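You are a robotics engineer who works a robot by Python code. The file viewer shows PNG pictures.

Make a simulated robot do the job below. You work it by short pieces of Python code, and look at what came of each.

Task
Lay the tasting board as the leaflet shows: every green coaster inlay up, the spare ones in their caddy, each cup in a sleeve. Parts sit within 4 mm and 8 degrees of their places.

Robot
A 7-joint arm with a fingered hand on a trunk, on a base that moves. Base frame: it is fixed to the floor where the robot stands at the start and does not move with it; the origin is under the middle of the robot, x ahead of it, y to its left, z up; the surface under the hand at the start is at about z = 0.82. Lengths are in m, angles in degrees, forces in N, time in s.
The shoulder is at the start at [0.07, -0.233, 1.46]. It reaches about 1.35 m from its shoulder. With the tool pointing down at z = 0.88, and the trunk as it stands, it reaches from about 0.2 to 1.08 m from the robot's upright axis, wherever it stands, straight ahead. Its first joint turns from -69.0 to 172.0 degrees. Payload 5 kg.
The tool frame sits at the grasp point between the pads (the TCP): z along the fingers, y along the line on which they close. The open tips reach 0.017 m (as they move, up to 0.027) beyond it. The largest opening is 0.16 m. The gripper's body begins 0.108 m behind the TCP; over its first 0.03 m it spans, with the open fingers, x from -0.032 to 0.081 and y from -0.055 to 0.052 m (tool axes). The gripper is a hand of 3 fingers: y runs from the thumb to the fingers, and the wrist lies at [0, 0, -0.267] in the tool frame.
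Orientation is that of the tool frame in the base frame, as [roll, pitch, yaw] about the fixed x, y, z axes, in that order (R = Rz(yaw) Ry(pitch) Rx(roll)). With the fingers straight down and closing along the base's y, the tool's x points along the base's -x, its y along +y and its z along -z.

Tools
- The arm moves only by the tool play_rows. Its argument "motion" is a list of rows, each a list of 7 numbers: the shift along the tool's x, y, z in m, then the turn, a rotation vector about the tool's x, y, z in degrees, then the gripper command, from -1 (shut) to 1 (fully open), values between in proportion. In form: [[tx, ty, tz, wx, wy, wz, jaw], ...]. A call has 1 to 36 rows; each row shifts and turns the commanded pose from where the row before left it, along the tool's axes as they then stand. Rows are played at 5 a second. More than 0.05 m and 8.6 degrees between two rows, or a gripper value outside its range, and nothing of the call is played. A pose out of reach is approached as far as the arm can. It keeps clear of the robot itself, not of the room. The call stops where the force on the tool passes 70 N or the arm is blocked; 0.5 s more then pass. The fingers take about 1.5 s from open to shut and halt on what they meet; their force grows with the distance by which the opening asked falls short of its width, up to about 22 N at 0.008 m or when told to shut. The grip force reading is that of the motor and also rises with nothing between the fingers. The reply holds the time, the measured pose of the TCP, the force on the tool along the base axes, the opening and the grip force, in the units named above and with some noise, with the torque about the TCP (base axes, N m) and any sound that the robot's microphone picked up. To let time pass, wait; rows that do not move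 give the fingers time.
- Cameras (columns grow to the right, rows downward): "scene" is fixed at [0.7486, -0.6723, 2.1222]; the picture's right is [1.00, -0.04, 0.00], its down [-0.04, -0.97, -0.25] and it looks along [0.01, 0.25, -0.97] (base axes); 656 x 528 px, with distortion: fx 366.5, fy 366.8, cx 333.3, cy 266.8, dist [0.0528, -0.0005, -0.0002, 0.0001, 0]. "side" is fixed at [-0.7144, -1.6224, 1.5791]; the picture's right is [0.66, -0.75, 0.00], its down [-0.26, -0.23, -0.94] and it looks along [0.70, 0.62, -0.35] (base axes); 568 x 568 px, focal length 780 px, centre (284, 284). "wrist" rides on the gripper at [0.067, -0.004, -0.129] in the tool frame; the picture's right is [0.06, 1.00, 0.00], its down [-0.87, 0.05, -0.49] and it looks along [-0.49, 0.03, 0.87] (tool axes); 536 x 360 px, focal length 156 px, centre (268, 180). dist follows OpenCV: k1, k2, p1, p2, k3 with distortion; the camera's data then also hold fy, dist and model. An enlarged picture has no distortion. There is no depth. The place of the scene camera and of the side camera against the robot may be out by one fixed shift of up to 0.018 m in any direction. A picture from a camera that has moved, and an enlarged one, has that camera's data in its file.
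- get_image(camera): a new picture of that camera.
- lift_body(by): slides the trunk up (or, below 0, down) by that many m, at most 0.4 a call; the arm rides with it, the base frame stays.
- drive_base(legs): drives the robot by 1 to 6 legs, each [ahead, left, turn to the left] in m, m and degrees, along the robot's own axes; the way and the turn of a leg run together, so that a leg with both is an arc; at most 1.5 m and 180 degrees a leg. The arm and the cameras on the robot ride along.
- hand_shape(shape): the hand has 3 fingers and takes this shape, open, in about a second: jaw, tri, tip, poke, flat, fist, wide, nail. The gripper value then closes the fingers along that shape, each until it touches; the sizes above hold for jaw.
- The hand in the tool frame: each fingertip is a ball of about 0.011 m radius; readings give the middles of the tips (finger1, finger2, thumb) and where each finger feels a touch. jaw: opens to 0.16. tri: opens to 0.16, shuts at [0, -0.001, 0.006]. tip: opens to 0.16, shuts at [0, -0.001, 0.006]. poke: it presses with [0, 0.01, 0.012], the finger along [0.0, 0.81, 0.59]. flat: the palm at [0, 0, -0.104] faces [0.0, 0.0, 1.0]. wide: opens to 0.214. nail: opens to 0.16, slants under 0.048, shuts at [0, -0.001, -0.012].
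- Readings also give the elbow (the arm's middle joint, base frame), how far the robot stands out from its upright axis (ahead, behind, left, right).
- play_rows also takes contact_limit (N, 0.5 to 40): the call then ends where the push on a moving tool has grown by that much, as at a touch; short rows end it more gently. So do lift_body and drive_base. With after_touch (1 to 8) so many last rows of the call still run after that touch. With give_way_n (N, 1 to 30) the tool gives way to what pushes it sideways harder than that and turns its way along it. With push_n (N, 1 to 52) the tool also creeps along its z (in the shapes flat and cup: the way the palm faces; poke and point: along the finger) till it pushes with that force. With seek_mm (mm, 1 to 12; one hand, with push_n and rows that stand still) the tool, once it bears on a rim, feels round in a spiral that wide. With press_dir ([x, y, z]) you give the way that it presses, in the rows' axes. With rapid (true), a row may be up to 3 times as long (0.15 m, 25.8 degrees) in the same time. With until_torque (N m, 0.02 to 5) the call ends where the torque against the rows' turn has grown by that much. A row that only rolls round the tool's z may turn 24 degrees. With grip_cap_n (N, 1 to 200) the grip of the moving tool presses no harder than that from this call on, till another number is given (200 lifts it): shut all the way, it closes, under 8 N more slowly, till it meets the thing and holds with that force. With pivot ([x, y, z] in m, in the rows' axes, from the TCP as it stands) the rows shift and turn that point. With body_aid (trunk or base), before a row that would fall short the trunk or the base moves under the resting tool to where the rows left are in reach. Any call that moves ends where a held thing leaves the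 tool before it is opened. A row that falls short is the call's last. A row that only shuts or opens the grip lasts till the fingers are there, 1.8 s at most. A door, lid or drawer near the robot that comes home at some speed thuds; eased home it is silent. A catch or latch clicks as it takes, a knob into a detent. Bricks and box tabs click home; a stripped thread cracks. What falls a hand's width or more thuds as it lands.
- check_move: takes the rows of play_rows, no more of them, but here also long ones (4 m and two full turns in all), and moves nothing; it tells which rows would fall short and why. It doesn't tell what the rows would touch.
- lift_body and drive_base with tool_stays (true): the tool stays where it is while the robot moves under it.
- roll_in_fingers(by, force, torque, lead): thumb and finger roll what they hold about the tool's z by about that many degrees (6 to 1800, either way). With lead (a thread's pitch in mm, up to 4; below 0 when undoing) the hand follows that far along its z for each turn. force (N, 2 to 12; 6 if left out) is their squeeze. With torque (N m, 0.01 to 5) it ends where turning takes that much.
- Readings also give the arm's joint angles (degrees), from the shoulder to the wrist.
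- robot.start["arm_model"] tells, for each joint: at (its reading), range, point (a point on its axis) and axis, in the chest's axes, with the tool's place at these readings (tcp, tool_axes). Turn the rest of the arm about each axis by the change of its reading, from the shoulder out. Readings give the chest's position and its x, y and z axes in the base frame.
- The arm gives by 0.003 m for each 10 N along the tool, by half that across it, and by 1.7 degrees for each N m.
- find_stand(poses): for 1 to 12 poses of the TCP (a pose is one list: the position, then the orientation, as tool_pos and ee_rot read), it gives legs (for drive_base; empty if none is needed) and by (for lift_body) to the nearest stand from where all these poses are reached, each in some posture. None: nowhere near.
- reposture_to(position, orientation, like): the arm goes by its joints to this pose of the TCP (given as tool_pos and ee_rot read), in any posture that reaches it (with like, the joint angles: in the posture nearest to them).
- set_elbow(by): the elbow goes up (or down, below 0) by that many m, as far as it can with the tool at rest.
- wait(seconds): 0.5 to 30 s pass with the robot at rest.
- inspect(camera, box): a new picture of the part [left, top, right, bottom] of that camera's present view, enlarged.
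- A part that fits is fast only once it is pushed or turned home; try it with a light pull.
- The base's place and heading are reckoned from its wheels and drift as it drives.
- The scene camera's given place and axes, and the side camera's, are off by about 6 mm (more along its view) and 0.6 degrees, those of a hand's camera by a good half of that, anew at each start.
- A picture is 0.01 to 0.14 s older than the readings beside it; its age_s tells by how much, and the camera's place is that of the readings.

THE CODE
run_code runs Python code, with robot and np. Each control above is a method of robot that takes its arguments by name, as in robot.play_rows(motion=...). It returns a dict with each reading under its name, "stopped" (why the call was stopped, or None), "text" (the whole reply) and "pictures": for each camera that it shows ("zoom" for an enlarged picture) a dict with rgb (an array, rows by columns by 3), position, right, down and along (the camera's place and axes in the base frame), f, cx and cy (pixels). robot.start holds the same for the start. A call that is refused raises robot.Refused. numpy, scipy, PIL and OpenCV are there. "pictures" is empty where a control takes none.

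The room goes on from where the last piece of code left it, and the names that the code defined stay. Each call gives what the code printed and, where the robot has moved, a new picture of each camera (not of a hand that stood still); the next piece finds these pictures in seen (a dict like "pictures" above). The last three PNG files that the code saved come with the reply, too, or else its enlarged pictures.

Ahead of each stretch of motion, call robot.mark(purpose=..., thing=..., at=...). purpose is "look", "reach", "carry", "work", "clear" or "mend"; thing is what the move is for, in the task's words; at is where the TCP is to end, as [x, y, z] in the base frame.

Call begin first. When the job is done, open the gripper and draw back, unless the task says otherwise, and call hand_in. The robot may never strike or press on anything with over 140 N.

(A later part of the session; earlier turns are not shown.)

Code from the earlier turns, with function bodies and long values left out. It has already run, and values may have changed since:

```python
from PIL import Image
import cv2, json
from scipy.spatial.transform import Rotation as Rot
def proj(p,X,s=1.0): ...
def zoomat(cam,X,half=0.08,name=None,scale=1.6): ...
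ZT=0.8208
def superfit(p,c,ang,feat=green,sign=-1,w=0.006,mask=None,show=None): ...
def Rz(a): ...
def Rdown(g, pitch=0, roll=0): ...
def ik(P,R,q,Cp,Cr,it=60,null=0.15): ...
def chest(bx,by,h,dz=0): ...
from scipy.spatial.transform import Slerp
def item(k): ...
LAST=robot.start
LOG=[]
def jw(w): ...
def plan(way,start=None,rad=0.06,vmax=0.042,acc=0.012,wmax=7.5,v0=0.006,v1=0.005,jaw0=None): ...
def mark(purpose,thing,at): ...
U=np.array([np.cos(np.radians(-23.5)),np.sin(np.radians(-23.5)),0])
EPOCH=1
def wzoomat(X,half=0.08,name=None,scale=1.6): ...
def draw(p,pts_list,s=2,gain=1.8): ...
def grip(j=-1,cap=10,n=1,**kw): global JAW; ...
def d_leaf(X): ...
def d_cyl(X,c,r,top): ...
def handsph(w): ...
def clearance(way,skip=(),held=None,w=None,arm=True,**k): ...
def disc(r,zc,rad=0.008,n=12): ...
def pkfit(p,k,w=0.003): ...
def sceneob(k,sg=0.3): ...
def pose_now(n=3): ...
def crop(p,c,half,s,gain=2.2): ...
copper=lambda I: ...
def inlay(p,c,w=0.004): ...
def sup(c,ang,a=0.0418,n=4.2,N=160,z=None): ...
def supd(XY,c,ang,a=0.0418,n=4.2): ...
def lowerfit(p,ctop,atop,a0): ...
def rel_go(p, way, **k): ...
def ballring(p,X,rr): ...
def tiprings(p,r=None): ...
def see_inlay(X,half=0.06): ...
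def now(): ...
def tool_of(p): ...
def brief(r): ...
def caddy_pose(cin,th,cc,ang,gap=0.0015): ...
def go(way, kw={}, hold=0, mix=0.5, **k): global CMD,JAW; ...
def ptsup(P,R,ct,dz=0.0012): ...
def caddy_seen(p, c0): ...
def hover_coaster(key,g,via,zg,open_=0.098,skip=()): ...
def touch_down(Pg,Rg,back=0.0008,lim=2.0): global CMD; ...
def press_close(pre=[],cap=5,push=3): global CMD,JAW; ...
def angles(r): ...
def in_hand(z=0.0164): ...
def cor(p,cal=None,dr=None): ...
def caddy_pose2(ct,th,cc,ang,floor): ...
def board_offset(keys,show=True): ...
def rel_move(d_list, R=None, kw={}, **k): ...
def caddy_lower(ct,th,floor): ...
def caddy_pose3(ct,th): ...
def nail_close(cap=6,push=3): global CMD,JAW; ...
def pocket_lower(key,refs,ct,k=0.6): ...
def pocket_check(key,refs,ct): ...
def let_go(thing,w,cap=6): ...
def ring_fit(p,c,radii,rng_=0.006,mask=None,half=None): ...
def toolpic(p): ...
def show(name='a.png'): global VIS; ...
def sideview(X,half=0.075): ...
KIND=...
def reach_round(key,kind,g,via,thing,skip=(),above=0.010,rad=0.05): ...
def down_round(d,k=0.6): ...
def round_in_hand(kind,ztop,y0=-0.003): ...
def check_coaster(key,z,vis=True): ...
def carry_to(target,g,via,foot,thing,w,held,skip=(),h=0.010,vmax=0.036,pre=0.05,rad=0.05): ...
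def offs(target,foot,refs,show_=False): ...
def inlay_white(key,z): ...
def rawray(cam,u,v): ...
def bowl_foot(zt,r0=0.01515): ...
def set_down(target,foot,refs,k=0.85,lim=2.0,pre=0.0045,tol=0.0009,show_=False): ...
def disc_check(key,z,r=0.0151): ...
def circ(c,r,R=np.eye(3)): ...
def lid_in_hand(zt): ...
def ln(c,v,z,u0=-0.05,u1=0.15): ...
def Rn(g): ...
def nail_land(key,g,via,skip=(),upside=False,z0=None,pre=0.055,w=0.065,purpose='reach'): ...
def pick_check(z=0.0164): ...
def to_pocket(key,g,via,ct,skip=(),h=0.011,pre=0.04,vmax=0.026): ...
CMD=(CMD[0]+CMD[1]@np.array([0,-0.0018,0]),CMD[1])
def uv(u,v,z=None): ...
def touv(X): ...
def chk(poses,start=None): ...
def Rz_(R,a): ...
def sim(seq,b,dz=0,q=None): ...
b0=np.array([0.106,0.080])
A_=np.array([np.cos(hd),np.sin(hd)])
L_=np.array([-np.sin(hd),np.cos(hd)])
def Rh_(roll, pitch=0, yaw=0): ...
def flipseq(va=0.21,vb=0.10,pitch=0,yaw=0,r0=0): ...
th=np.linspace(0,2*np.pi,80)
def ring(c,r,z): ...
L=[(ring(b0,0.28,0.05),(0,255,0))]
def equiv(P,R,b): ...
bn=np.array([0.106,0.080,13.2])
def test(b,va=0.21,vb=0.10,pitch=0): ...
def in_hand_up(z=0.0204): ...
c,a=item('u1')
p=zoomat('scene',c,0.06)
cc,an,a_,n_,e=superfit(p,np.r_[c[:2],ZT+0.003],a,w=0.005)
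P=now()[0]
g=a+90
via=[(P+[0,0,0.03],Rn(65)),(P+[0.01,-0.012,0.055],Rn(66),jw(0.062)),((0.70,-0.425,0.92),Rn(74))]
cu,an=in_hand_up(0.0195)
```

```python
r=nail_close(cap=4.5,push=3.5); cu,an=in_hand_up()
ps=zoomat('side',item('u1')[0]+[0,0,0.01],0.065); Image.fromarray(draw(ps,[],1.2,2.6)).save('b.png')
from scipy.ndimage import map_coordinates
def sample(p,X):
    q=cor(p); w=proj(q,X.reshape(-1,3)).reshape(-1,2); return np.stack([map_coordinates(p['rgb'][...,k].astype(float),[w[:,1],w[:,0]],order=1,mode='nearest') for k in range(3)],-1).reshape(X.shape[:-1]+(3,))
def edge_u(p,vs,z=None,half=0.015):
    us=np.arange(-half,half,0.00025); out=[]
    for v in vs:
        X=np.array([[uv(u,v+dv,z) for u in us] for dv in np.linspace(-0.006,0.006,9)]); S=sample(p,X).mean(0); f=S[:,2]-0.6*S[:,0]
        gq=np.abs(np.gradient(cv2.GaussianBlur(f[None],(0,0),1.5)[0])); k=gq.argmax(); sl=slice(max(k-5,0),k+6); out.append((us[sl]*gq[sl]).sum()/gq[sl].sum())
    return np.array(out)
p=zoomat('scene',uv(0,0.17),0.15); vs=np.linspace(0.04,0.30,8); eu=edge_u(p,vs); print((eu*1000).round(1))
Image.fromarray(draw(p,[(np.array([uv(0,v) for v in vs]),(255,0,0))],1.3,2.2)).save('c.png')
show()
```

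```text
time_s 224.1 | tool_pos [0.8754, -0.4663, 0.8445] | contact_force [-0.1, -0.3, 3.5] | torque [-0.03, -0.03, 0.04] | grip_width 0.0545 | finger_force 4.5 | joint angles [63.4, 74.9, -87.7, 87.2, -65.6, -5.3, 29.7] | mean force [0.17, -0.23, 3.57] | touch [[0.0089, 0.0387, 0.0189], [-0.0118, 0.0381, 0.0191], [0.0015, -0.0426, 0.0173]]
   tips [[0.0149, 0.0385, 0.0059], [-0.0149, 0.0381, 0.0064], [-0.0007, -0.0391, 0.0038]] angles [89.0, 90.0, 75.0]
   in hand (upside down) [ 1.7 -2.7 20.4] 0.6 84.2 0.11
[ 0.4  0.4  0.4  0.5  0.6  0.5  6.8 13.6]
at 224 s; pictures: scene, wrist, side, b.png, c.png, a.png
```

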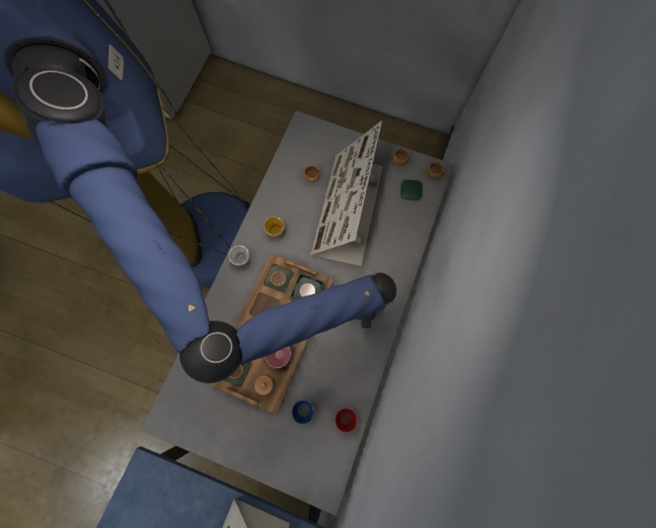

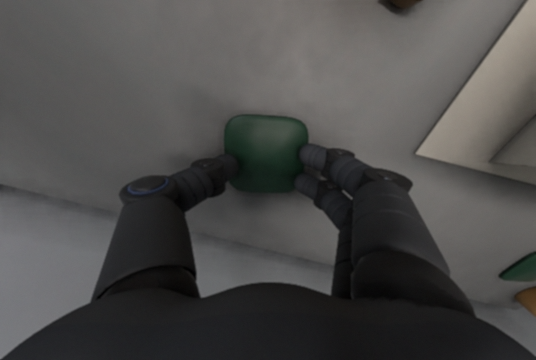

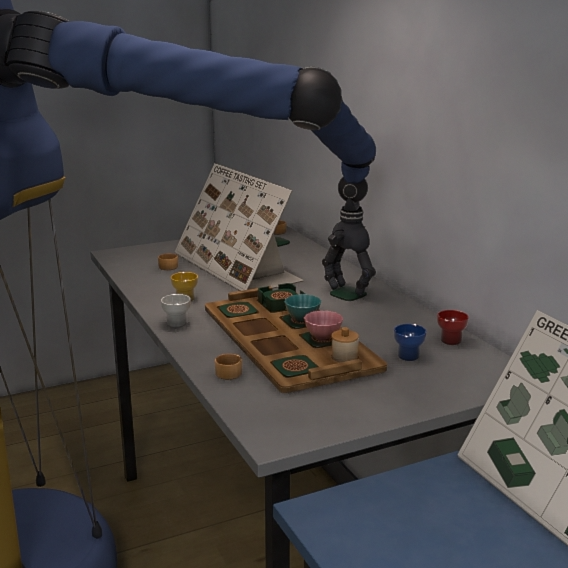

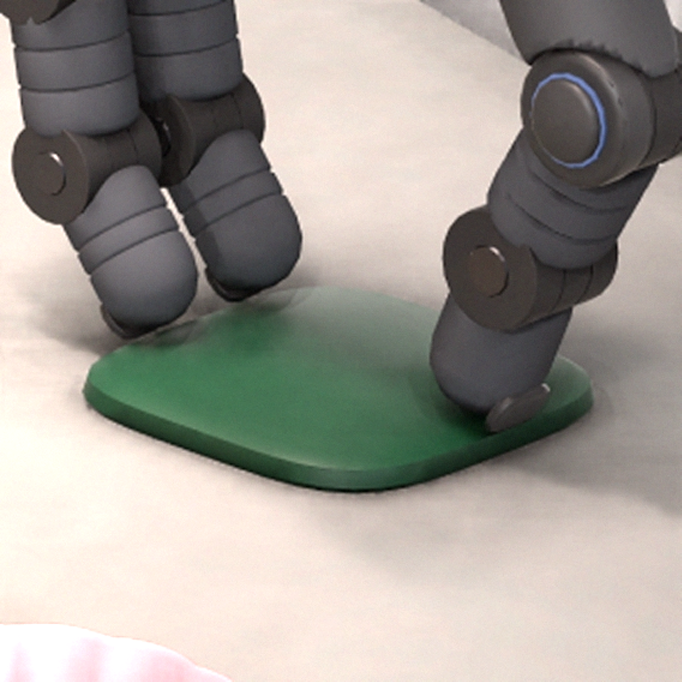

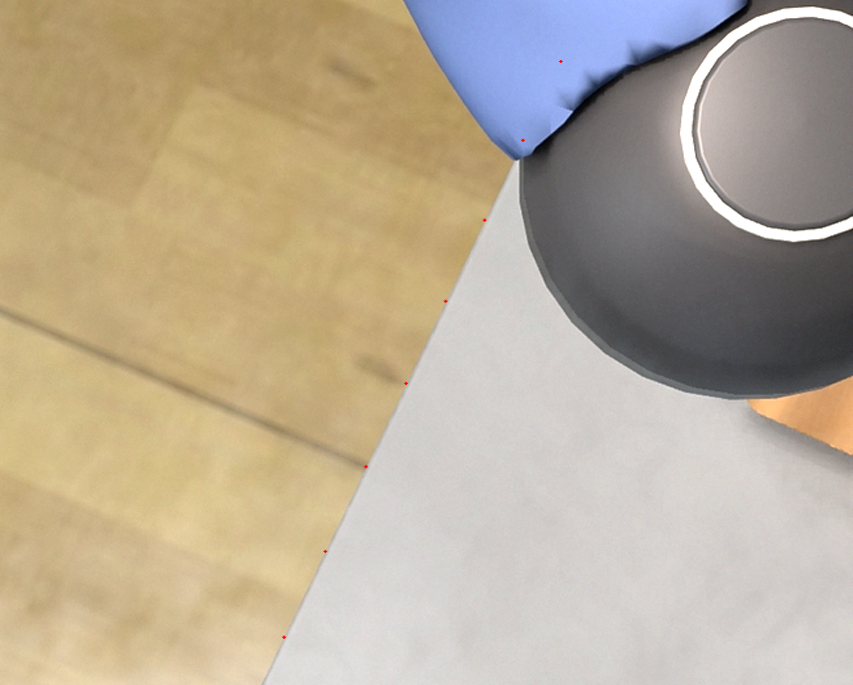

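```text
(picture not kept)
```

```python
mark('carry','green coaster',uv(0.011,0.115,0.844))
r=rel_move([[0,0,0.010]],vmax=0.004,v0=0.003,v1=0.003,hold=3); angles(r); cu,an=in_hand_up()
ps=zoomat('side',item('u1')[0]+[0,0,0.01],0.065); Image.fromarray(draw(ps,[],1.2,2.6)).save('b.png')
show()
```

```text
time_s 225.1 | tool_pos [0.8742, -0.4663, 0.8471] | contact_force [-0.3, -0.2, 0.4] | torque [0.03, -0.02, 0.03] | grip_width 0.0409 | finger_force 0.1 | joint angles [63.4, 75.0, -87.5, 87.4, -65.8, -5.3, 29.8]
   >> stopped in row 3: the held thing left the tool; the commanded pose is now the measured one {}
   rows 6 now [ 0.8753 -0.4676  0.8476] err mm [ 0.8  0.2 -7.1] deg [0.08 0.01 0.1 ] now-cmd [ 0.8  0.2 -0. ]
   tips [[0.015, 0.0309, 0.0055], [-0.0153, 0.0315, 0.0056], [0.0002, -0.0317, 0.0051]] angles [None, None, None]
   in hand (upside down) [ 3.  -3.2 20.4] 0.5 82.8 0.1
at 226 s; pictures: scene, wrist, side, b.png, a.png
```

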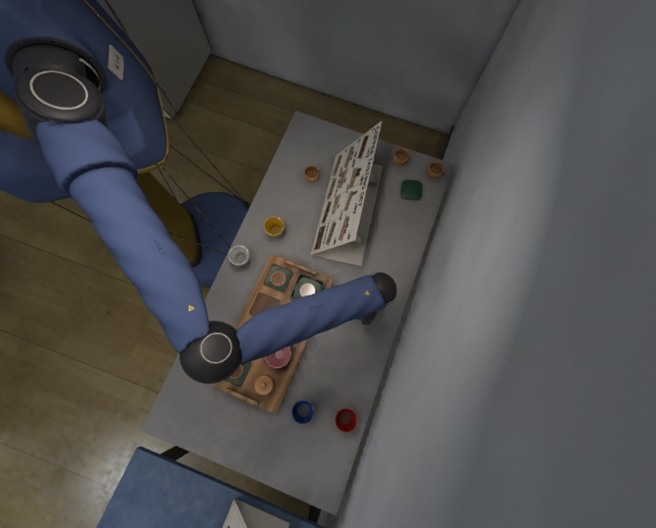

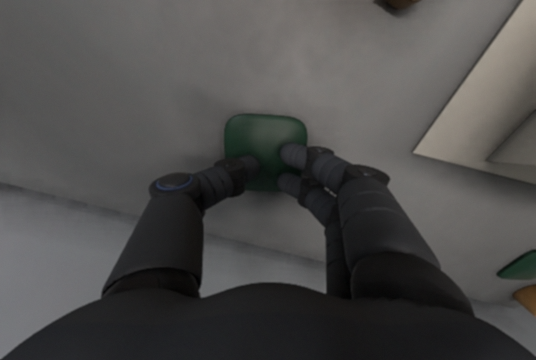

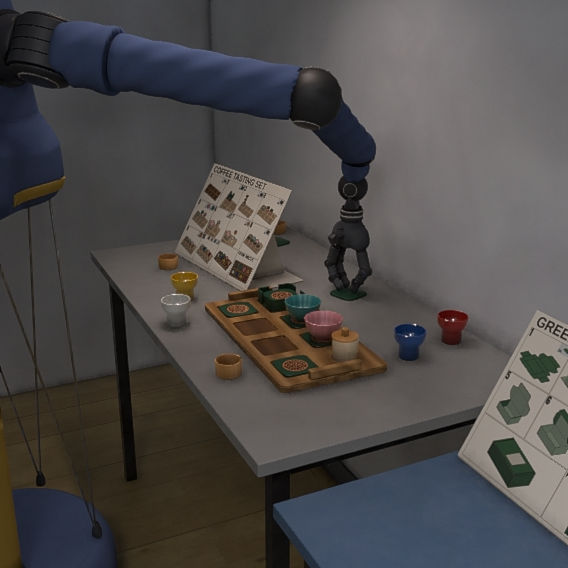

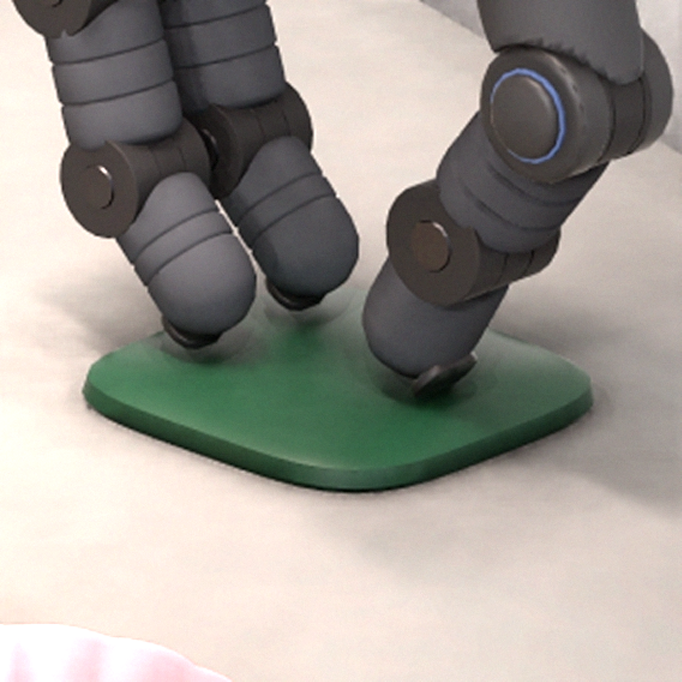

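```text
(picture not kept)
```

```python
for L in LOG:
    if L['time_s']<100:
        t=L.get('touch'); 
        an=None if not t else [None if k is None else round(float(np.degrees(np.arctan2(k[2]-f[2],abs(k[1]-f[1]))))) for k,f in zip(t,L['fingertips'])]
        print(L['time_s'],L['shape'],L['tool_pos'],L['ee_rot'],'F',L['contact_force'][2],'w',L['grip_width'],L['finger_force'],an,None if not t else [None if k is None else (np.array(k)*1000).round(0).tolist() for k in t],str(L['stopped'])[:45])
```

```text
3.1 jaw [0.7963, 0.0855, 1.0572] [179.7, 0.0, -179.5] F -0.4 w 0.1597 0.1 None None None
6.2 jaw [0.5944, -0.0238, 0.8946] [-179.9, 0.1, -174.0] F 0.4 w 0.1495 0.1 None None None
7.6 jaw [0.5926, -0.0216, 0.8475] [-179.9, 0.1, -174.1] F -0.1 w 0.1495 0.1 None None None
9.6 jaw [0.5926, -0.0216, 0.8476] [-180.0, 0.1, -174.0] F 1.1 w 0.1144 10.0 [-2, 9, -25] [[8.0, 60.0, 6.0], [-8.0, 61.0, 7.0], [1.0, -64.0, 2.0]] None
13.2 jaw [0.669, -0.4087, 0.8717] [-179.7, -0.3, 110.1] F -0.9 w 0.1141 9.6 [-4, -20, -20] [[9.0, 60.0, 6.0], [-9.0, 61.0, 5.0], [1.0, -64.0, 2.0]] None
14.7 jaw [0.6709, -0.4014, 0.8619] [179.9, 0.3, 110.1] F -0.9 w 0.1138 10.6 [-6, -16, -23] [[9.0, 60.0, 7.0], [-9.0, 60.0, 5.0], [1.0, -64.0, 2.0]] None
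16.1 jaw [0.6728, -0.4043, 0.8611] [179.9, 0.3, 110.1] F 0.6 w 0.1127 9.9 [-2, -7, -30] [[9.0, 59.0, 6.0], [-9.0, 60.0, 6.0], [1.0, -65.0, 1.0]] stopped in row 3: the force on the tool chang
17.4 jaw [0.6727, -0.4042, 0.8612] [179.9, 0.3, 110.1] F -0.2 w 0.1318 0.1 None None None
21.3 jaw [0.7988, -0.4685, 0.9508] [179.9, 0.2, -160.1] F -0.2 w 0.1318 0.0 None None None
22.2 tip [0.7992, -0.4684, 0.9507] [179.9, 0.2, -160.2] F 0.0 w 0.1594 0.0 None None None
25.9 tip [0.969, -0.3235, 0.8688] [180.0, -0.1, -101.1] F 0.1 w 0.0975 0.1 None None None
27.1 tip [0.9663, -0.3164, 0.8423] [179.8, -0.1, -100.6] F -0.2 w 0.0975 0.0 None None None
28.8 tip [0.9664, -0.3163, 0.8426] [179.8, -0.1, -100.6] F 0.2 w 0.078 5.9 [18, 16, 21] [[16.0, 40.0, 10.0], [-15.0, 39.0, 9.0], [-0.0, -44.0, 9.0]] None
32.3 tip [0.6763, -0.4047, 0.9032] [163.0, -0.1, -114.9] F -0.5 w 0.0772 6.2 [17, 18, 25] [[15.0, 40.0, 9.0], [-15.0, 38.0, 10.0], [-0.0, -43.0, 10.0]] None
34.1 tip [0.6754, -0.4038, 0.8724] [162.8, 0.1, -114.9] F -1.0 w 0.0772 6.3 [18, 14, 26] [[15.0, 40.0, 9.0], [-15.0, 39.0, 9.0], [0.0, -45.0, 9.0]] None
35.3 tip [0.6755, -0.4038, 0.8727] [162.9, 0.1, -114.9] F 0.5 w 0.0901 0.1 None None None
38.3 tip [0.9688, -0.3222, 0.8595] [179.7, 0.0, -86.5] F -0.4 w 0.0968 0.0 None None None
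40.2 tip [0.9658, -0.3174, 0.8383] [179.7, 0.0, -86.5] F 0.6 w 0.0965 0.1 [None, 73, None] [None, [-14.0, 62.0, 18.0], None] stopped in row 7: the force on the tool chang
41.7 tip [0.9642, -0.3176, 0.8391] [179.8, 0.0, -86.5] F 2.3 w 0.0756 4.3 [60, 32, 46] [[15.0, 44.0, 15.0], [-15.0, 39.0, 11.0], [-1.0, -44.0, 12.0]] None
42.9 tip [0.9643, -0.3183, 0.8461] [179.8, 0.0, -86.5] F 0.2 w 0.0537 0.0 None None stopped in row 4: the held thing left the too
46.1 tip [0.9642, -0.3196, 0.8506] [177.9, 0.0, -86.2] F 0.9 w 0.0935 0.1 None None None
47.7 tip [0.9641, -0.3175, 0.8399] [178.1, 0.0, -86.3] F -0.8 w 0.0936 0.2 [None, None, 58] [None, None, [-0.0, -66.0, 17.0]] stopped in row 6: the force on the tool chang
49.2 tip [0.9648, -0.3187, 0.838] [179.2, 0.0, -86.3] F 3.4 w 0.0777 0.0 [41, 80, 79] [[15.0, 41.0, 12.0], [-15.0, 47.0, 16.0], [-0.0, -54.0, 15.0]] None
50.2 tip [0.9654, -0.319, 0.8387] [179.2, 0.0, -86.2] F 2.9 w 0.0753 4.5 [40, 39, 53] [[15.0, 41.0, 12.0], [-15.0, 40.0, 12.0], [0.0, -46.0, 12.0]] None
51.5 tip [0.9648, -0.318, 0.8449] [179.0, 0.0, -86.2] F -0.6 w 0.0498 0.0 None None stopped in row 5: the held thing left the too
55.4 tip [0.9639, -0.3169, 0.8569] [179.9, 0.0, -86.2] F 0.3 w 0.0005 0.1 None None None
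56.3 nail [0.9638, -0.317, 0.8569] [179.9, 0.0, -86.2] F 0.2 w 0.1598 0.1 None None None
58.6 nail [0.9638, -0.317, 0.8568] [179.9, 0.0, -86.2] F 0.0 w 0.098 0.1 None None None
60.0 nail [0.9558, -0.319, 0.8507] [-179.8, 0.1, -86.2] F -0.2 w 0.0697 5.0 None None None
60.9 tip [0.9558, -0.319, 0.8506] [-179.8, 0.1, -86.2] F 0.4 w 0.1593 0.1 None None None
63.4 tip [0.9559, -0.319, 0.8506] [-179.8, 0.1, -86.2] F -0.4 w 0.0672 0.0 None None None
65.4 tip [0.9564, -0.3211, 0.842] [-179.8, 0.1, -86.2] F 0.9 w 0.0681 0.1 [59, 66, 75] [[15.0, 39.0, 15.0], [-15.0, 40.0, 15.0], [-1.0, -42.0, 15.0]] stopped in row 7: the force on the tool chang
67.4 tip [0.9579, -0.3212, 0.843] [179.9, 0.0, -86.2] F 1.9 w 0.0565 5.4 [88, 88, 72] [[11.0, 40.0, 18.0], [-11.0, 39.0, 18.0], [-5.0, -44.0, 18.0]] None
68.4 tip [0.9566, -0.3213, 0.8522] [-180.0, 0.0, -86.2] F -0.1 w 0.0561 5.7 [85, 86, 77] [[10.0, 39.0, 17.0], [-10.0, 39.0, 18.0], [-5.0, -43.0, 18.0]] None
73.0 tip [0.6762, -0.4062, 0.9104] [167.7, -0.1, -114.6] F -0.7 w 0.0561 6.4 [85, 85, 72] [[9.0, 39.0, 18.0], [-9.0, 39.0, 18.0], [-5.0, -44.0, 17.0]] None
75.3 tip [0.6761, -0.4018, 0.8765] [168.0, 0.0, -114.6] F -0.3 w 0.0565 6.3 [84, 85, 71] [[9.0, 39.0, 18.0], [-10.0, 39.0, 18.0], [-4.0, -43.0, 15.0]] stopped in row 8: the force on the tool chang
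76.5 tip [0.676, -0.4018, 0.8768] [168.0, 0.0, -114.6] F 0.1 w 0.0647 0.0 [None, None, -72] [None, None, [-10.0, -46.0, 1.0]] None
81.4 tip [1.0693, -0.149, 0.8663] [180.0, -0.2, 175.9] F 0.3 w 0.0953 0.0 None None None
82.7 tip [1.0696, -0.1447, 0.8414] [179.9, -0.2, 175.9] F 0.9 w 0.0953 0.1 None None None
84.0 tip [1.07, -0.1452, 0.8416] [179.8, -0.2, 175.9] F 0.1 w 0.0791 6.4 [8, 10, 16] [[14.0, 40.0, 8.0], [-15.0, 40.0, 9.0], [0.0, -43.0, 8.0]] None
89.0 tip [0.6767, -0.404, 0.9015] [166.9, -0.3, -114.8] F -0.4 w 0.0781 5.8 [19, 13, 18] [[15.0, 41.0, 8.0], [-15.0, 39.0, 8.0], [0.0, -44.0, 8.0]] None
90.9 tip [0.6762, -0.406, 0.8772] [167.3, 0.0, -113.1] F 0.4 w 0.078 5.4 [10, 14, 18] [[15.0, 40.0, 8.0], [-15.0, 40.0, 8.0], [0.0, -42.0, 8.0]] stopped in row 5: the force on the tool chang
92.0 tip [0.6761, -0.406, 0.877] [167.3, 0.0, -113.1] F 0.2 w 0.0876 0.0 None None None
95.3 tip [0.7648, -0.6816, 0.8532] [179.5, -0.1, -115.1] F 0.2 w 0.0685 0.1 None None None
96.9 tip [0.7634, -0.6809, 0.8414] [179.7, 0.0, -115.2] F 2.1 w 0.0688 0.1 [None, None, 71] [None, None, [0.0, -43.0, 15.0]] stopped in row 5: the force on the tool chang
98.3 tip [0.7634, -0.6799, 0.8419] [179.5, 0.1, -115.1] F 2.1 w 0.0575 6.4 [87, 84, 82] [[11.0, 39.0, 18.0], [-10.0, 39.0, 18.0], [-2.0, -42.0, 17.0]] None
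at 226 s; pictures: none, as the robot has not moved
```

```python
import os,glob
print(os.getcwd(), len(glob.glob('*.png')), sorted(glob.glob('*'))[:20])
for L in LOG:
    if L['time_s'] in (3.1,6.2,9.6,17.4,22.2,25.9,40.2,41.7,47.7,49.2,50.2,55.4,56.3,58.6,60.0,63.4): print(L['time_s'],L['shape'],L['grip_width'],L['fingertips'],L.get('touch'))
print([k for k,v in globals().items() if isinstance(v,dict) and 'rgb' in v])
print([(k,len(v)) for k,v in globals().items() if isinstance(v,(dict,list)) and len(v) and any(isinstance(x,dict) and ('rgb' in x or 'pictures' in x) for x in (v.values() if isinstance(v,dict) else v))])
```

```text
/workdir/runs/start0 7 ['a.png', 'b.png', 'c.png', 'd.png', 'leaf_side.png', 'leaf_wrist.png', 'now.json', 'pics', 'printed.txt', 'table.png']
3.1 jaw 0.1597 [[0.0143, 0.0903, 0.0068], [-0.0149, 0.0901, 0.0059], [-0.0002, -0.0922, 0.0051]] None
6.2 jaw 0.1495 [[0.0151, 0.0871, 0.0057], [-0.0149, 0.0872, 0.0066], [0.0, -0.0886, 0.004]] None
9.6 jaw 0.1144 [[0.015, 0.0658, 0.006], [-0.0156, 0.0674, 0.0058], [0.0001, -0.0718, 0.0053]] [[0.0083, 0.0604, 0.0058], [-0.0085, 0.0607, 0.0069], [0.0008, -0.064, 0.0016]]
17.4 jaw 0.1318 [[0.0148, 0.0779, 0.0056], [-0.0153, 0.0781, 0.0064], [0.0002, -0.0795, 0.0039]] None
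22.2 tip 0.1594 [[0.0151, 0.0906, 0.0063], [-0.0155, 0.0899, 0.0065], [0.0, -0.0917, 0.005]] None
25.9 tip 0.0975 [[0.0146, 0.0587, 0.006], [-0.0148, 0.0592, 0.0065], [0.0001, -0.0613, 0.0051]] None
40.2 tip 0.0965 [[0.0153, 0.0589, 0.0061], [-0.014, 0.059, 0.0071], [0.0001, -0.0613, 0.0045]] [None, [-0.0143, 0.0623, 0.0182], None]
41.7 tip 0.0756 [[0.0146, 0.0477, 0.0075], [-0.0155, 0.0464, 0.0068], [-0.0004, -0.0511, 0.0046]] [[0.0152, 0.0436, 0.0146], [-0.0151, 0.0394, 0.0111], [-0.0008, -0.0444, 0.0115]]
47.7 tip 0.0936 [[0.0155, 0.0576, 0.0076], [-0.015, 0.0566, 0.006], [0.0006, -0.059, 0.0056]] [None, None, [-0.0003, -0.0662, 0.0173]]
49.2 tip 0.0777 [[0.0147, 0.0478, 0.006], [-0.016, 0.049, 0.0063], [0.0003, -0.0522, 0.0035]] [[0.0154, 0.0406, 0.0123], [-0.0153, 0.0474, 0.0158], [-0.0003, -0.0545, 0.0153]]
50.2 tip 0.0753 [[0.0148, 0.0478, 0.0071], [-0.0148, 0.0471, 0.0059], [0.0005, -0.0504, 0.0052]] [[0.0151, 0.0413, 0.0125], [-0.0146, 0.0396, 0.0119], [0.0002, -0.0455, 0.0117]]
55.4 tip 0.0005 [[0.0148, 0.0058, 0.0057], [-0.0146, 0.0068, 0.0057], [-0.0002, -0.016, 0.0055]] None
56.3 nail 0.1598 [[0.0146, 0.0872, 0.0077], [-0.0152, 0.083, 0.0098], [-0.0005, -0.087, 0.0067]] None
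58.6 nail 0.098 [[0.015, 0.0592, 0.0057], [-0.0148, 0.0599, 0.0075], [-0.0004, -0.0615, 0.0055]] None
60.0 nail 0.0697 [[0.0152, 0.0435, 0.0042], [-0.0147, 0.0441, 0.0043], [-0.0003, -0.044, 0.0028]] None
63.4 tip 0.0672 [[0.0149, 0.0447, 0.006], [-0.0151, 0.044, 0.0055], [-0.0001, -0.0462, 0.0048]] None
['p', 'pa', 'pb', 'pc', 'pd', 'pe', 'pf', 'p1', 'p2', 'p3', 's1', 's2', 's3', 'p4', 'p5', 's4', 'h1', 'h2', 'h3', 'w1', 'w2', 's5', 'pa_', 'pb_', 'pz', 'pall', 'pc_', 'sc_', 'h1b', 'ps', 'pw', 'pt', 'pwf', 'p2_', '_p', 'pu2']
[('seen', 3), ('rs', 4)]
at 226 s; pictures: none, as the robot has not moved
```

```python
fs=sorted(os.listdir('pics')); print(len(fs)); print([f for f in fs if 'zoom' not in f][:200])
```

```text
1932
['000_scene.json', '000_scene.png', '000_side.json', '000_side.png', '000_wrist.json', '000_wrist.png', '001_scene.json', '001_scene.png', '001_side.json', '001_side.png', '001_wrist.json', '001_wrist.png', '079_scene.json', '079_scene.png', '079_side.json', '079_side.png', '079_wrist.json', '079_wrist.png', '082_scene.json', '082_scene.png', '082_side.json', '082_side.png', '082_wrist.json', '082_wrist.png', '085_wrist.json', '085_wrist.png', '088_scene.json', '088_scene.png', '088_side.json', '088_side.png', '088_wrist.json', '088_wrist.png', '089_wrist.json', '089_wrist.png', '090_wrist.json', '090_wrist.png', '091_wrist.json', '091_wrist.png', '092_wrist.json', '092_wrist.png', '096_scene.json', '096_scene.png', '096_side.json', '096_side.png', '096_wrist.json', '096_wrist.png', '099_wrist.json', '099_wrist.png', '102_scene.json', '102_scene.png', '102_side.json', '102_side.png', '102_wrist.json', '102_wrist.png', '104_wrist.json', '104_wrist.png', '105_wrist.json', '105_wrist.png', '106_wrist.json', '106_wrist.png', '109_scene.json', '109_scene.png',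 '109_side.json', '109_side.png', '109_wrist.json', '109_wrist.png', '115_scene.json', '115_scene.png', '115_side.json', '115_side.png', '115_wrist.json', '115_wrist.png', '121_scene.json', '121_scene.png', '121_side.json', '121_side.png', '121_wrist.json', '121_wrist.png', '122_wrist.json', '122_wrist.png', '124_wrist.json', '124_wrist.png', '126_wrist.json', '126_wrist.png', '130_scene.json', '130_scene.png', '130_side.json', '130_side.png', '130_wrist.json', '130_wrist.png', '131_wrist.json', '131_wrist.png', '133_wrist.json', '133_wrist.png', '134_wrist.json', '134_wrist.png', '135_wrist.json', '135_wrist.png', '138_scene.json', '138_scene.png', '138_side.json', '138_side.png', '138_wrist.json', '138_wrist.png', '139_wrist.json', '139_wrist.png', '142_wrist.json', '142_wrist.png', '144_wrist.json', '144_wrist.png', '146_scene.json', '146_scene.png', '146_side.json', '146_side.png', '146_wrist.json', '146_wrist.png', '147_wrist.json', '147_wrist.png', '148_wrist.json', '148_wrist.png', '150_wrist.json', '150_wrist.png', '151_wrist.json', '151_wrist.png', '154_scene.json', '154_scene.png', '154_side.json', '154_side.png', '154_wrist.json', '154_wrist.png', '155_wrist.json', '155_wrist.png', '156_wrist.json', '156_wrist.png', '158_wrist.json', '158_wrist.png', '160_scene.json', '160_scene.png', '160_side.json', '160_side.png', '160_wrist.json', '160_wrist.png', '161_wrist.json', '161_wrist.png', '163_wrist.json', '163_wrist.png', '167_scene.json', '167_scene.png', '167_side.json', '167_side.png', '167_wrist.json', '167_wrist.png', '168_wrist.json', '168_wrist.png', '169_wrist.json', '169_wrist.png', '171_wrist.json', '171_wrist.png', '172_wrist.json', '172_wrist.png', '174_wrist.json', '174_wrist.png', '176_wrist.json', '176_wrist.png', '177_wrist.json', '177_wrist.png',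 '180_scene.json', '180_scene.png', '180_side.json', '180_side.png', '180_wrist.json', '180_wrist.png', '182_wrist.json', '182_wrist.png', '183_wrist.json', '183_wrist.png', '186_scene.json', '186_scene.png', '186_side.json', '186_side.png', '186_wrist.json', '186_wrist.png', '187_wrist.json', '187_wrist.png', '188_wrist.json', '188_wrist.png', '190_wrist.json', '190_wrist.png', '191_wrist.json', '191_wrist.png', '192_wrist.json', '192_wrist.png', '195_scene.json', '195_scene.png', '195_side.json', '195_side.png', '195_wrist.json', '195_wrist.png', '196_wrist.json', '196_wrist.png']
at 226 s; pictures: none, as the robot has not moved
```

```python
import json
ids=[f[:3] for f in fs if f.endswith('_scene.png') and int(f.split('_')[0])<260 and f[:3]+'_wrist.png' in fs]; print(ids)
print(json.load(open('pics/088_wrist.json')))
tiles=[]
for i in ids[2:22]:
    im=np.array(Image.open('pics/%s_wrist.png'%i).convert('RGB'))[100:260,70:470]; im=(255*(im/255.)**0.55).astype(np.uint8).copy(); cv2.putText(im,i,(5,15),0,0.5,(255,0,0),1); tiles.append(im)
while len(tiles)%4: tiles.append(tiles[0]*0)
Image.fromarray(np.vstack([np.hstack(tiles[i:i+4]) for i in range(0,len(tiles),4)])).save('b.png')
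```

```text
['000', '001', '079', '082', '088', '096', '102', '109', '115', '121', '130', '138', '146', '154', '160', '167', '180', '186', '195', '206', '213', '217', '223', '234', '242', '254']
{'position': [0.5283, -0.0352, 1.0224], 'right': [-0.1662, 0.9861, 0.0013], 'down': [0.8583, 0.144, 0.4925], 'along': [0.4854, 0.083, -0.8703], 'f': 156.5, 'cx': 268.0, 'cy': 180.0, 'age_s': 0.022}
at 226 s; pictures: b.png
```

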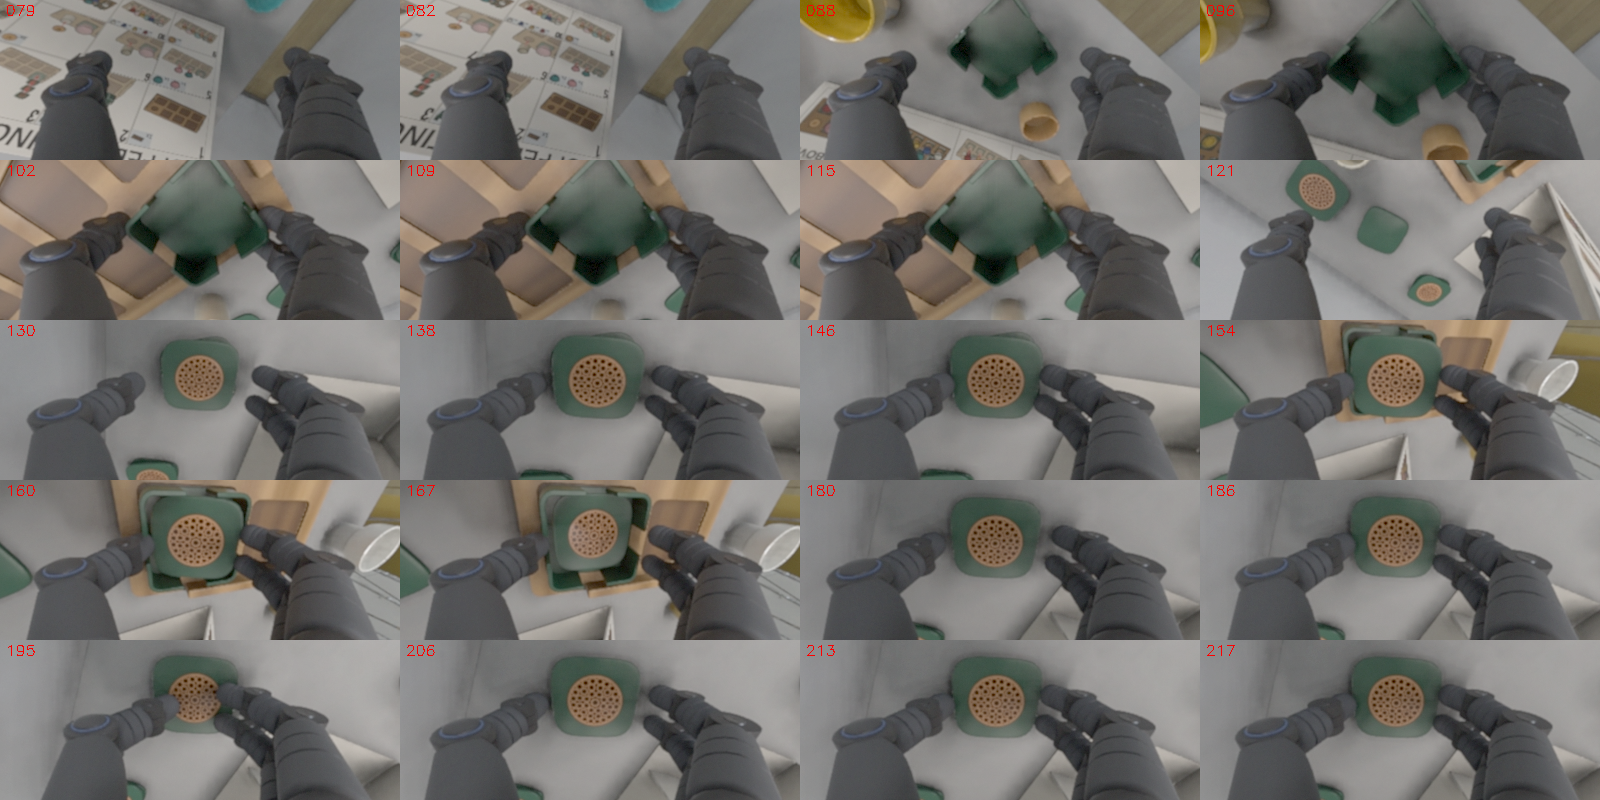

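```python
res={}
for k in('blue','red'):
    c=item(k)[0]; p=zoomat('scene',c,0.05); c2,vis=ring_fit(p,[c[0],c[1],ZT+0.0642],KIND['cup']['radii']); res[k]=c2; print(k,c2,touv(c2))
cb,cr_=res['blue'],res['red']; GC=(cb+cr_)/2; dg=(cr_-cb)[:2]; print('gap',np.linalg.norm(dg)); gG=np.degrees(np.arctan2(dg[1],dg[0]))+90; print(gG)
ps=zoomat('side',GC-[0,0,0.035],0.13); Image.fromarray(draw(ps,[(ring(c,0.024,ZT),(255,255,0)) for c in (cb,cr_)],1.8,2.4)).save('b.png')
YG=Rdown(gG)[:,1]; zs=ZT+0.0187
def at(c,R,y0=-0.0015): return np.r_[c[:2],zs]-y0*np.r_[R[:2,1],0]
def W(c,g): R=Rn(g); return (at(c,R),R)
GC2=np.r_[GC[:2],ZT]
path=[W(GC2+0.25*YG-0.0*U,gG),W(GC2+0.11*YG,gG),W(GC2-0.075*YG,gG),W(uv(0.553,0.118),40),W(uv(0.46,0.118),-15),W(uv(0.36,0.122),-23.5),W(uv(0.12,0.128),-23.5),W(uv(0.011,0.175),-23.5)]
clearance(path,w=0.077,rad=0.05,skip=())
p=robot.get_image(camera='scene')['pictures']['scene']; p=zoomat('scene',uv(0.33,0.3),0.42)
st,poses=plan(path,start=now(),rad=0.05,vmax=0.04)
L=[]
for P,R,j in poses[::2]:
    t=np.linspace(0,2*np.pi,40); s=np.c_[np.sign(np.cos(t))*np.abs(np.cos(t))**0.48,np.sign(np.sin(t))*np.abs(np.sin(t))**0.48]*0.0418
    X=P+s@R[:,:2].T; X[:,2]=ZT; L.append((X,(255,0,0)))
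Image.fromarray(draw(p,L,1.8,2.0)).save('c.png')
show()
```

```text
blue [ 0.6533 -0.801   0.8841] [0.4733 0.2364]
red [ 0.7885 -0.8306  0.8841] [0.6091 0.2631]
gap 0.13847996834633491
77.64645914743379
   clearance: {'blue': (3, 23), 'red': (-3, 25)} of 66 ik err 0.0 q end [  36.  116. -129.  115.    1.   -5.  111.]
at 226 s; pictures: b.png, c.png, a.png
```

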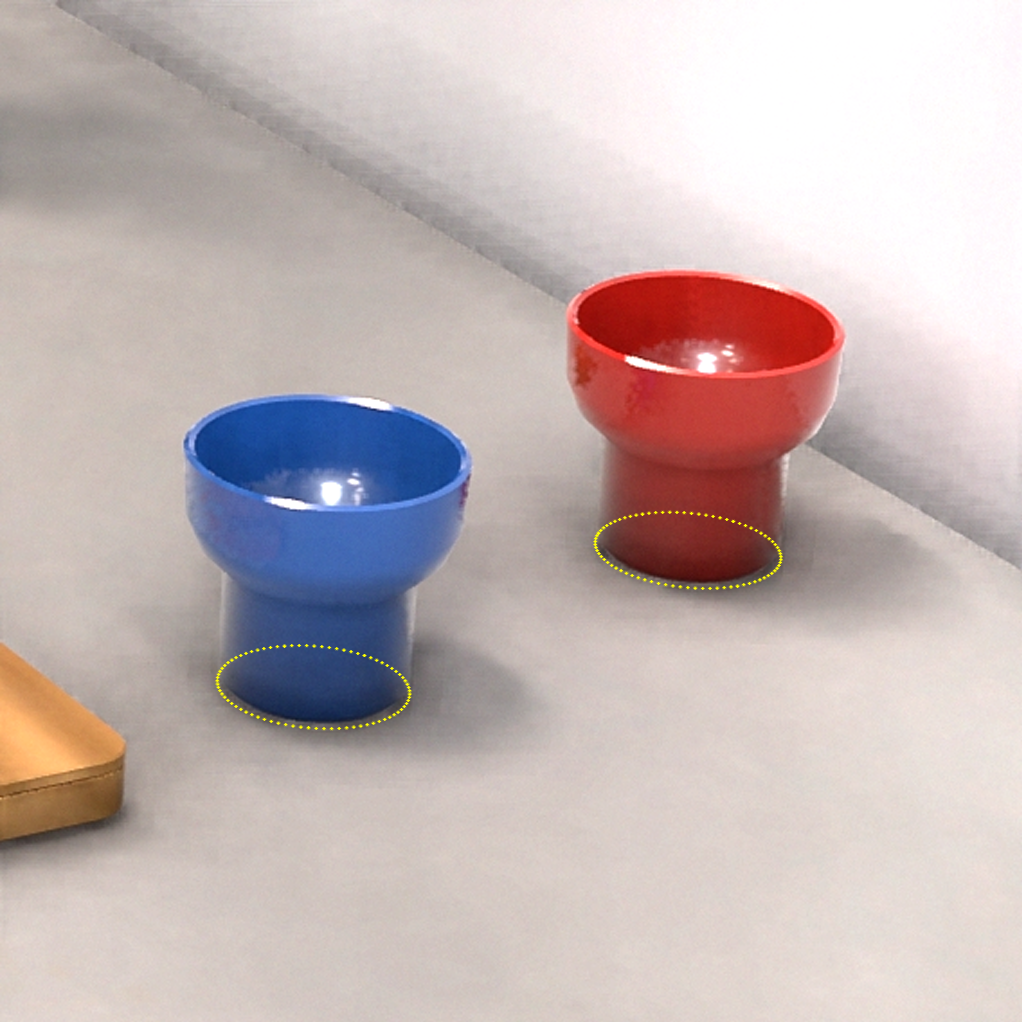

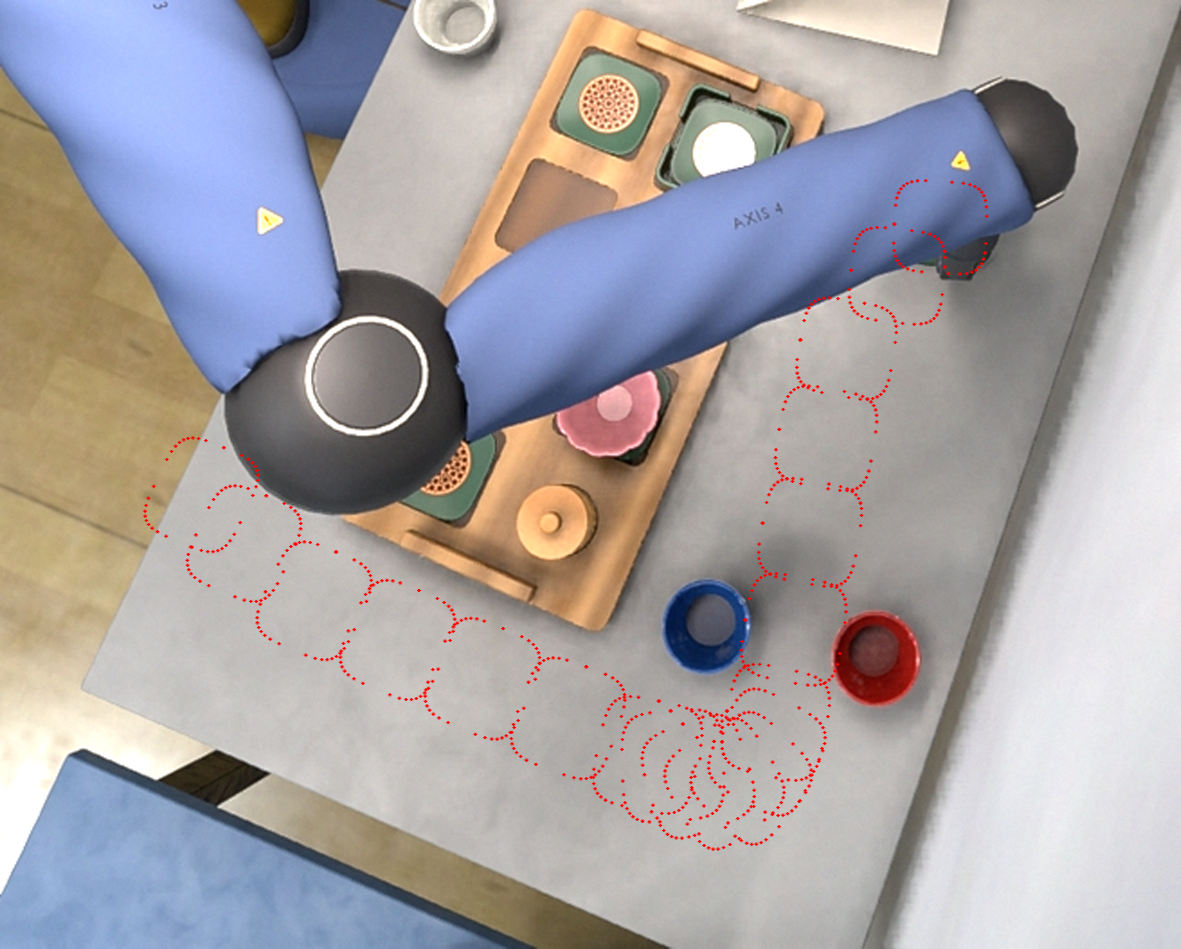

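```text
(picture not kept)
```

```python
P,R=now(); CMD=(P,CMD[1]); d=R@np.array([0.0012,-0.0016,0]); d[2]=0
mark('mend','green coaster',np.r_[P[:2],zs])
r=go([(P+d+[0,0,0.003],CMD[1],jw(0.090))],mix=0,vmax=0.002,v0=0.002,v1=0.002,hold=2)
assert r['grip_width']>0.086
r=rel_move([[0,0,zs-0.003-CMD[0][2]]],kw=dict(contact_limit=2.0),vmax=0.004,v0=0.004,v1=0.002); angles(r)
r=nail_close(cap=3,push=2.5)
cu,an=in_hand_up(0.0155)
ps=zoomat('side',item('u1')[0]+[0,0,0.01],0.07); Image.fromarray(draw(ps,[],1.2,2.6)).save('b.png')
show()
```

```text
time_s 227.8 | tool_pos [0.8719, -0.4675, 0.8489] | contact_force [0.0, -0.2, -0.1] | torque [-0.03, 0.03, 0.02] | grip_width 0.0891 | finger_force 0.0 | joint angles [63.5, 75.4, -87.4, 87.8, -66.0, -5.3, 29.8] | mean force [-0.08, 0.0, -0.03]
   rows 4 now [ 0.8742 -0.4694  0.8507] err mm [ 0.3 -0.2  0. ] deg [ 0.1  -0.02  0.02] now-cmd [ 0.3 -0.2  0. ]
time_s 229.2 | tool_pos [0.8731, -0.4677, 0.837] | contact_force [-0.9, 0.1, 1.1] | torque [-0.04, 0.0, -0.02] | grip_width 0.0893 | finger_force 0.0 | joint angles [62.6, 74.8, -87.5, 87.1, -65.2, -5.5, 29.6] | touch [None, None, [0.0004, -0.0635, 0.0161]]
   >> stopped in row 4: the force on the tool changed by as much as was asked; the commanded pose now lies on the row's line, as far along as the tool got {}
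   rows 4 now [ 0.8742 -0.4684  0.8374] err mm [0.3 0.8 1.8] deg [-0.18  0.08  0.  ] now-cmd [0.3 0.8 0. ]
   tips [[0.0156, 0.0553, 0.0058], [-0.0154, 0.0553, 0.0062], [-0.0002, -0.0568, 0.0049]] angles [None, None, 59.0]
time_s 231.2 | tool_pos [0.8732, -0.4677, 0.8375] | contact_force [-0.4, -0.1, 3.7] | torque [-0.09, 0.02, 0.01] | grip_width 0.072 | finger_force 3.0 | joint angles [62.6, 74.8, -87.4, 87.0, -65.2, -5.5, 29.6] | mean force [-0.32, -0.52, 2.08] | touch [[0.0145, 0.0398, 0.0129], [-0.0158, 0.0388, 0.0137], [0.0008, -0.0477, 0.0143]]
   tips [[0.0148, 0.0465, 0.0059], [-0.0143, 0.0457, 0.0057], [-0.0002, -0.0487, 0.0055]] angles [46.0, 49.0, 84.0]
   in hand (upside down) [ 0.3 -1.3 15.5] 0.6 84.6 0.14
at 231 s; pictures: scene, wrist, side, b.png, a.png
```

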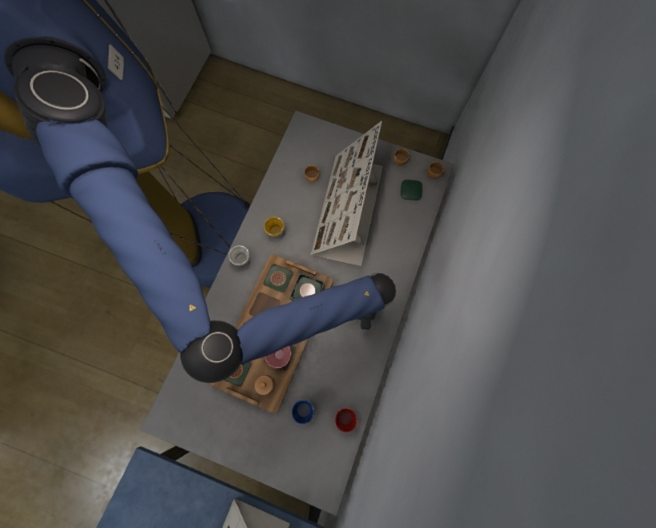

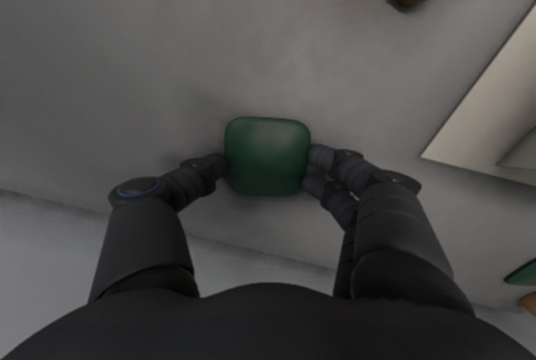

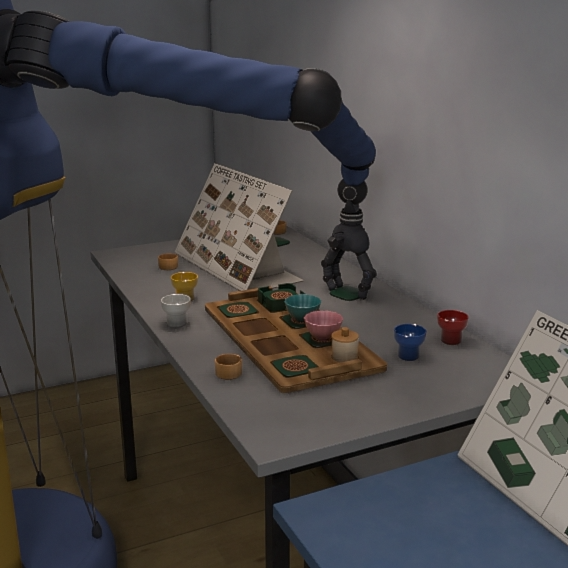

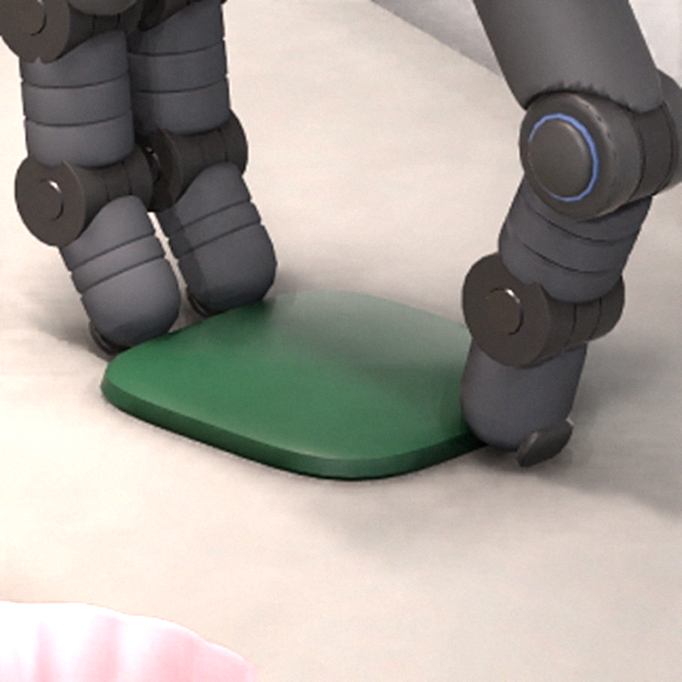

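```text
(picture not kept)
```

```python
def slide(way,vmax=0.014,push=2.5,**k):
    global CMD
    z=now()[0][2]; CMD=(np.r_[CMD[0][:2],z],CMD[1]); way=[(np.r_[P[:2],z],R) for P,R in way]
    k=dict(dict(rad=0.05,acc=0.003,v0=0.003,v1=0.003,wmax=6),**k)
    r=go(way,kw=dict(push_n=push),vmax=vmax,**k); CMD=(np.r_[CMD[0][:2],now()[0][2]],CMD[1]); angles(r); assert not r['stopped']; return r
mark('carry','green coaster',uv(0.011,0.175,zs))
r=slide([W(GC2+0.24*YG+0.012*U,gG),W(GC2+0.135*YG,gG)])
cu,an=in_hand_up(0.0155)
def cups_in_tool():
    out={}
    for k in('blue','red'):
        c=res[k]; p=wzoomat(c,0.05); Image.fromarray(draw(p,[(ring(c,0.0352,c[2]),(255,255,0))],1.2,2.2)).save('b.png' if k=='blue' else 'c.png')
cups_in_tool()
show()
```

```text
time_s 235.8 | tool_pos [0.7468, -0.6811, 0.8396] | contact_force [0.6, 0.9, 3.6] | torque [0.02, -0.03, 0.01] | grip_width 0.0711 | finger_force 2.9 | joint angles [53.4, 89.8, -87.9, 83.6, -55.4, 4.2, 20.6] | touch [[0.0154, 0.0395, 0.0126], [-0.0152, 0.0395, 0.0133], [-0.0007, -0.0443, 0.0136]]
   rows 21 now [ 0.7488 -0.6837  0.8399] err mm [-1.3 -1.2  1.9] deg [0.3  0.2  0.04] now-cmd [-1.3 -1.2  1.9]
   tips [[0.0153, 0.0457, 0.0076], [-0.0145, 0.046, 0.0071], [0.0, -0.0483, 0.0051]] angles [39.0, 44.0, 65.0]
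   in hand (upside down) [ 0.4 -0.2 15.5] 0.8 84.3 0.17
at 236 s; pictures: scene, wrist, side, b.png, c.png, a.png
```

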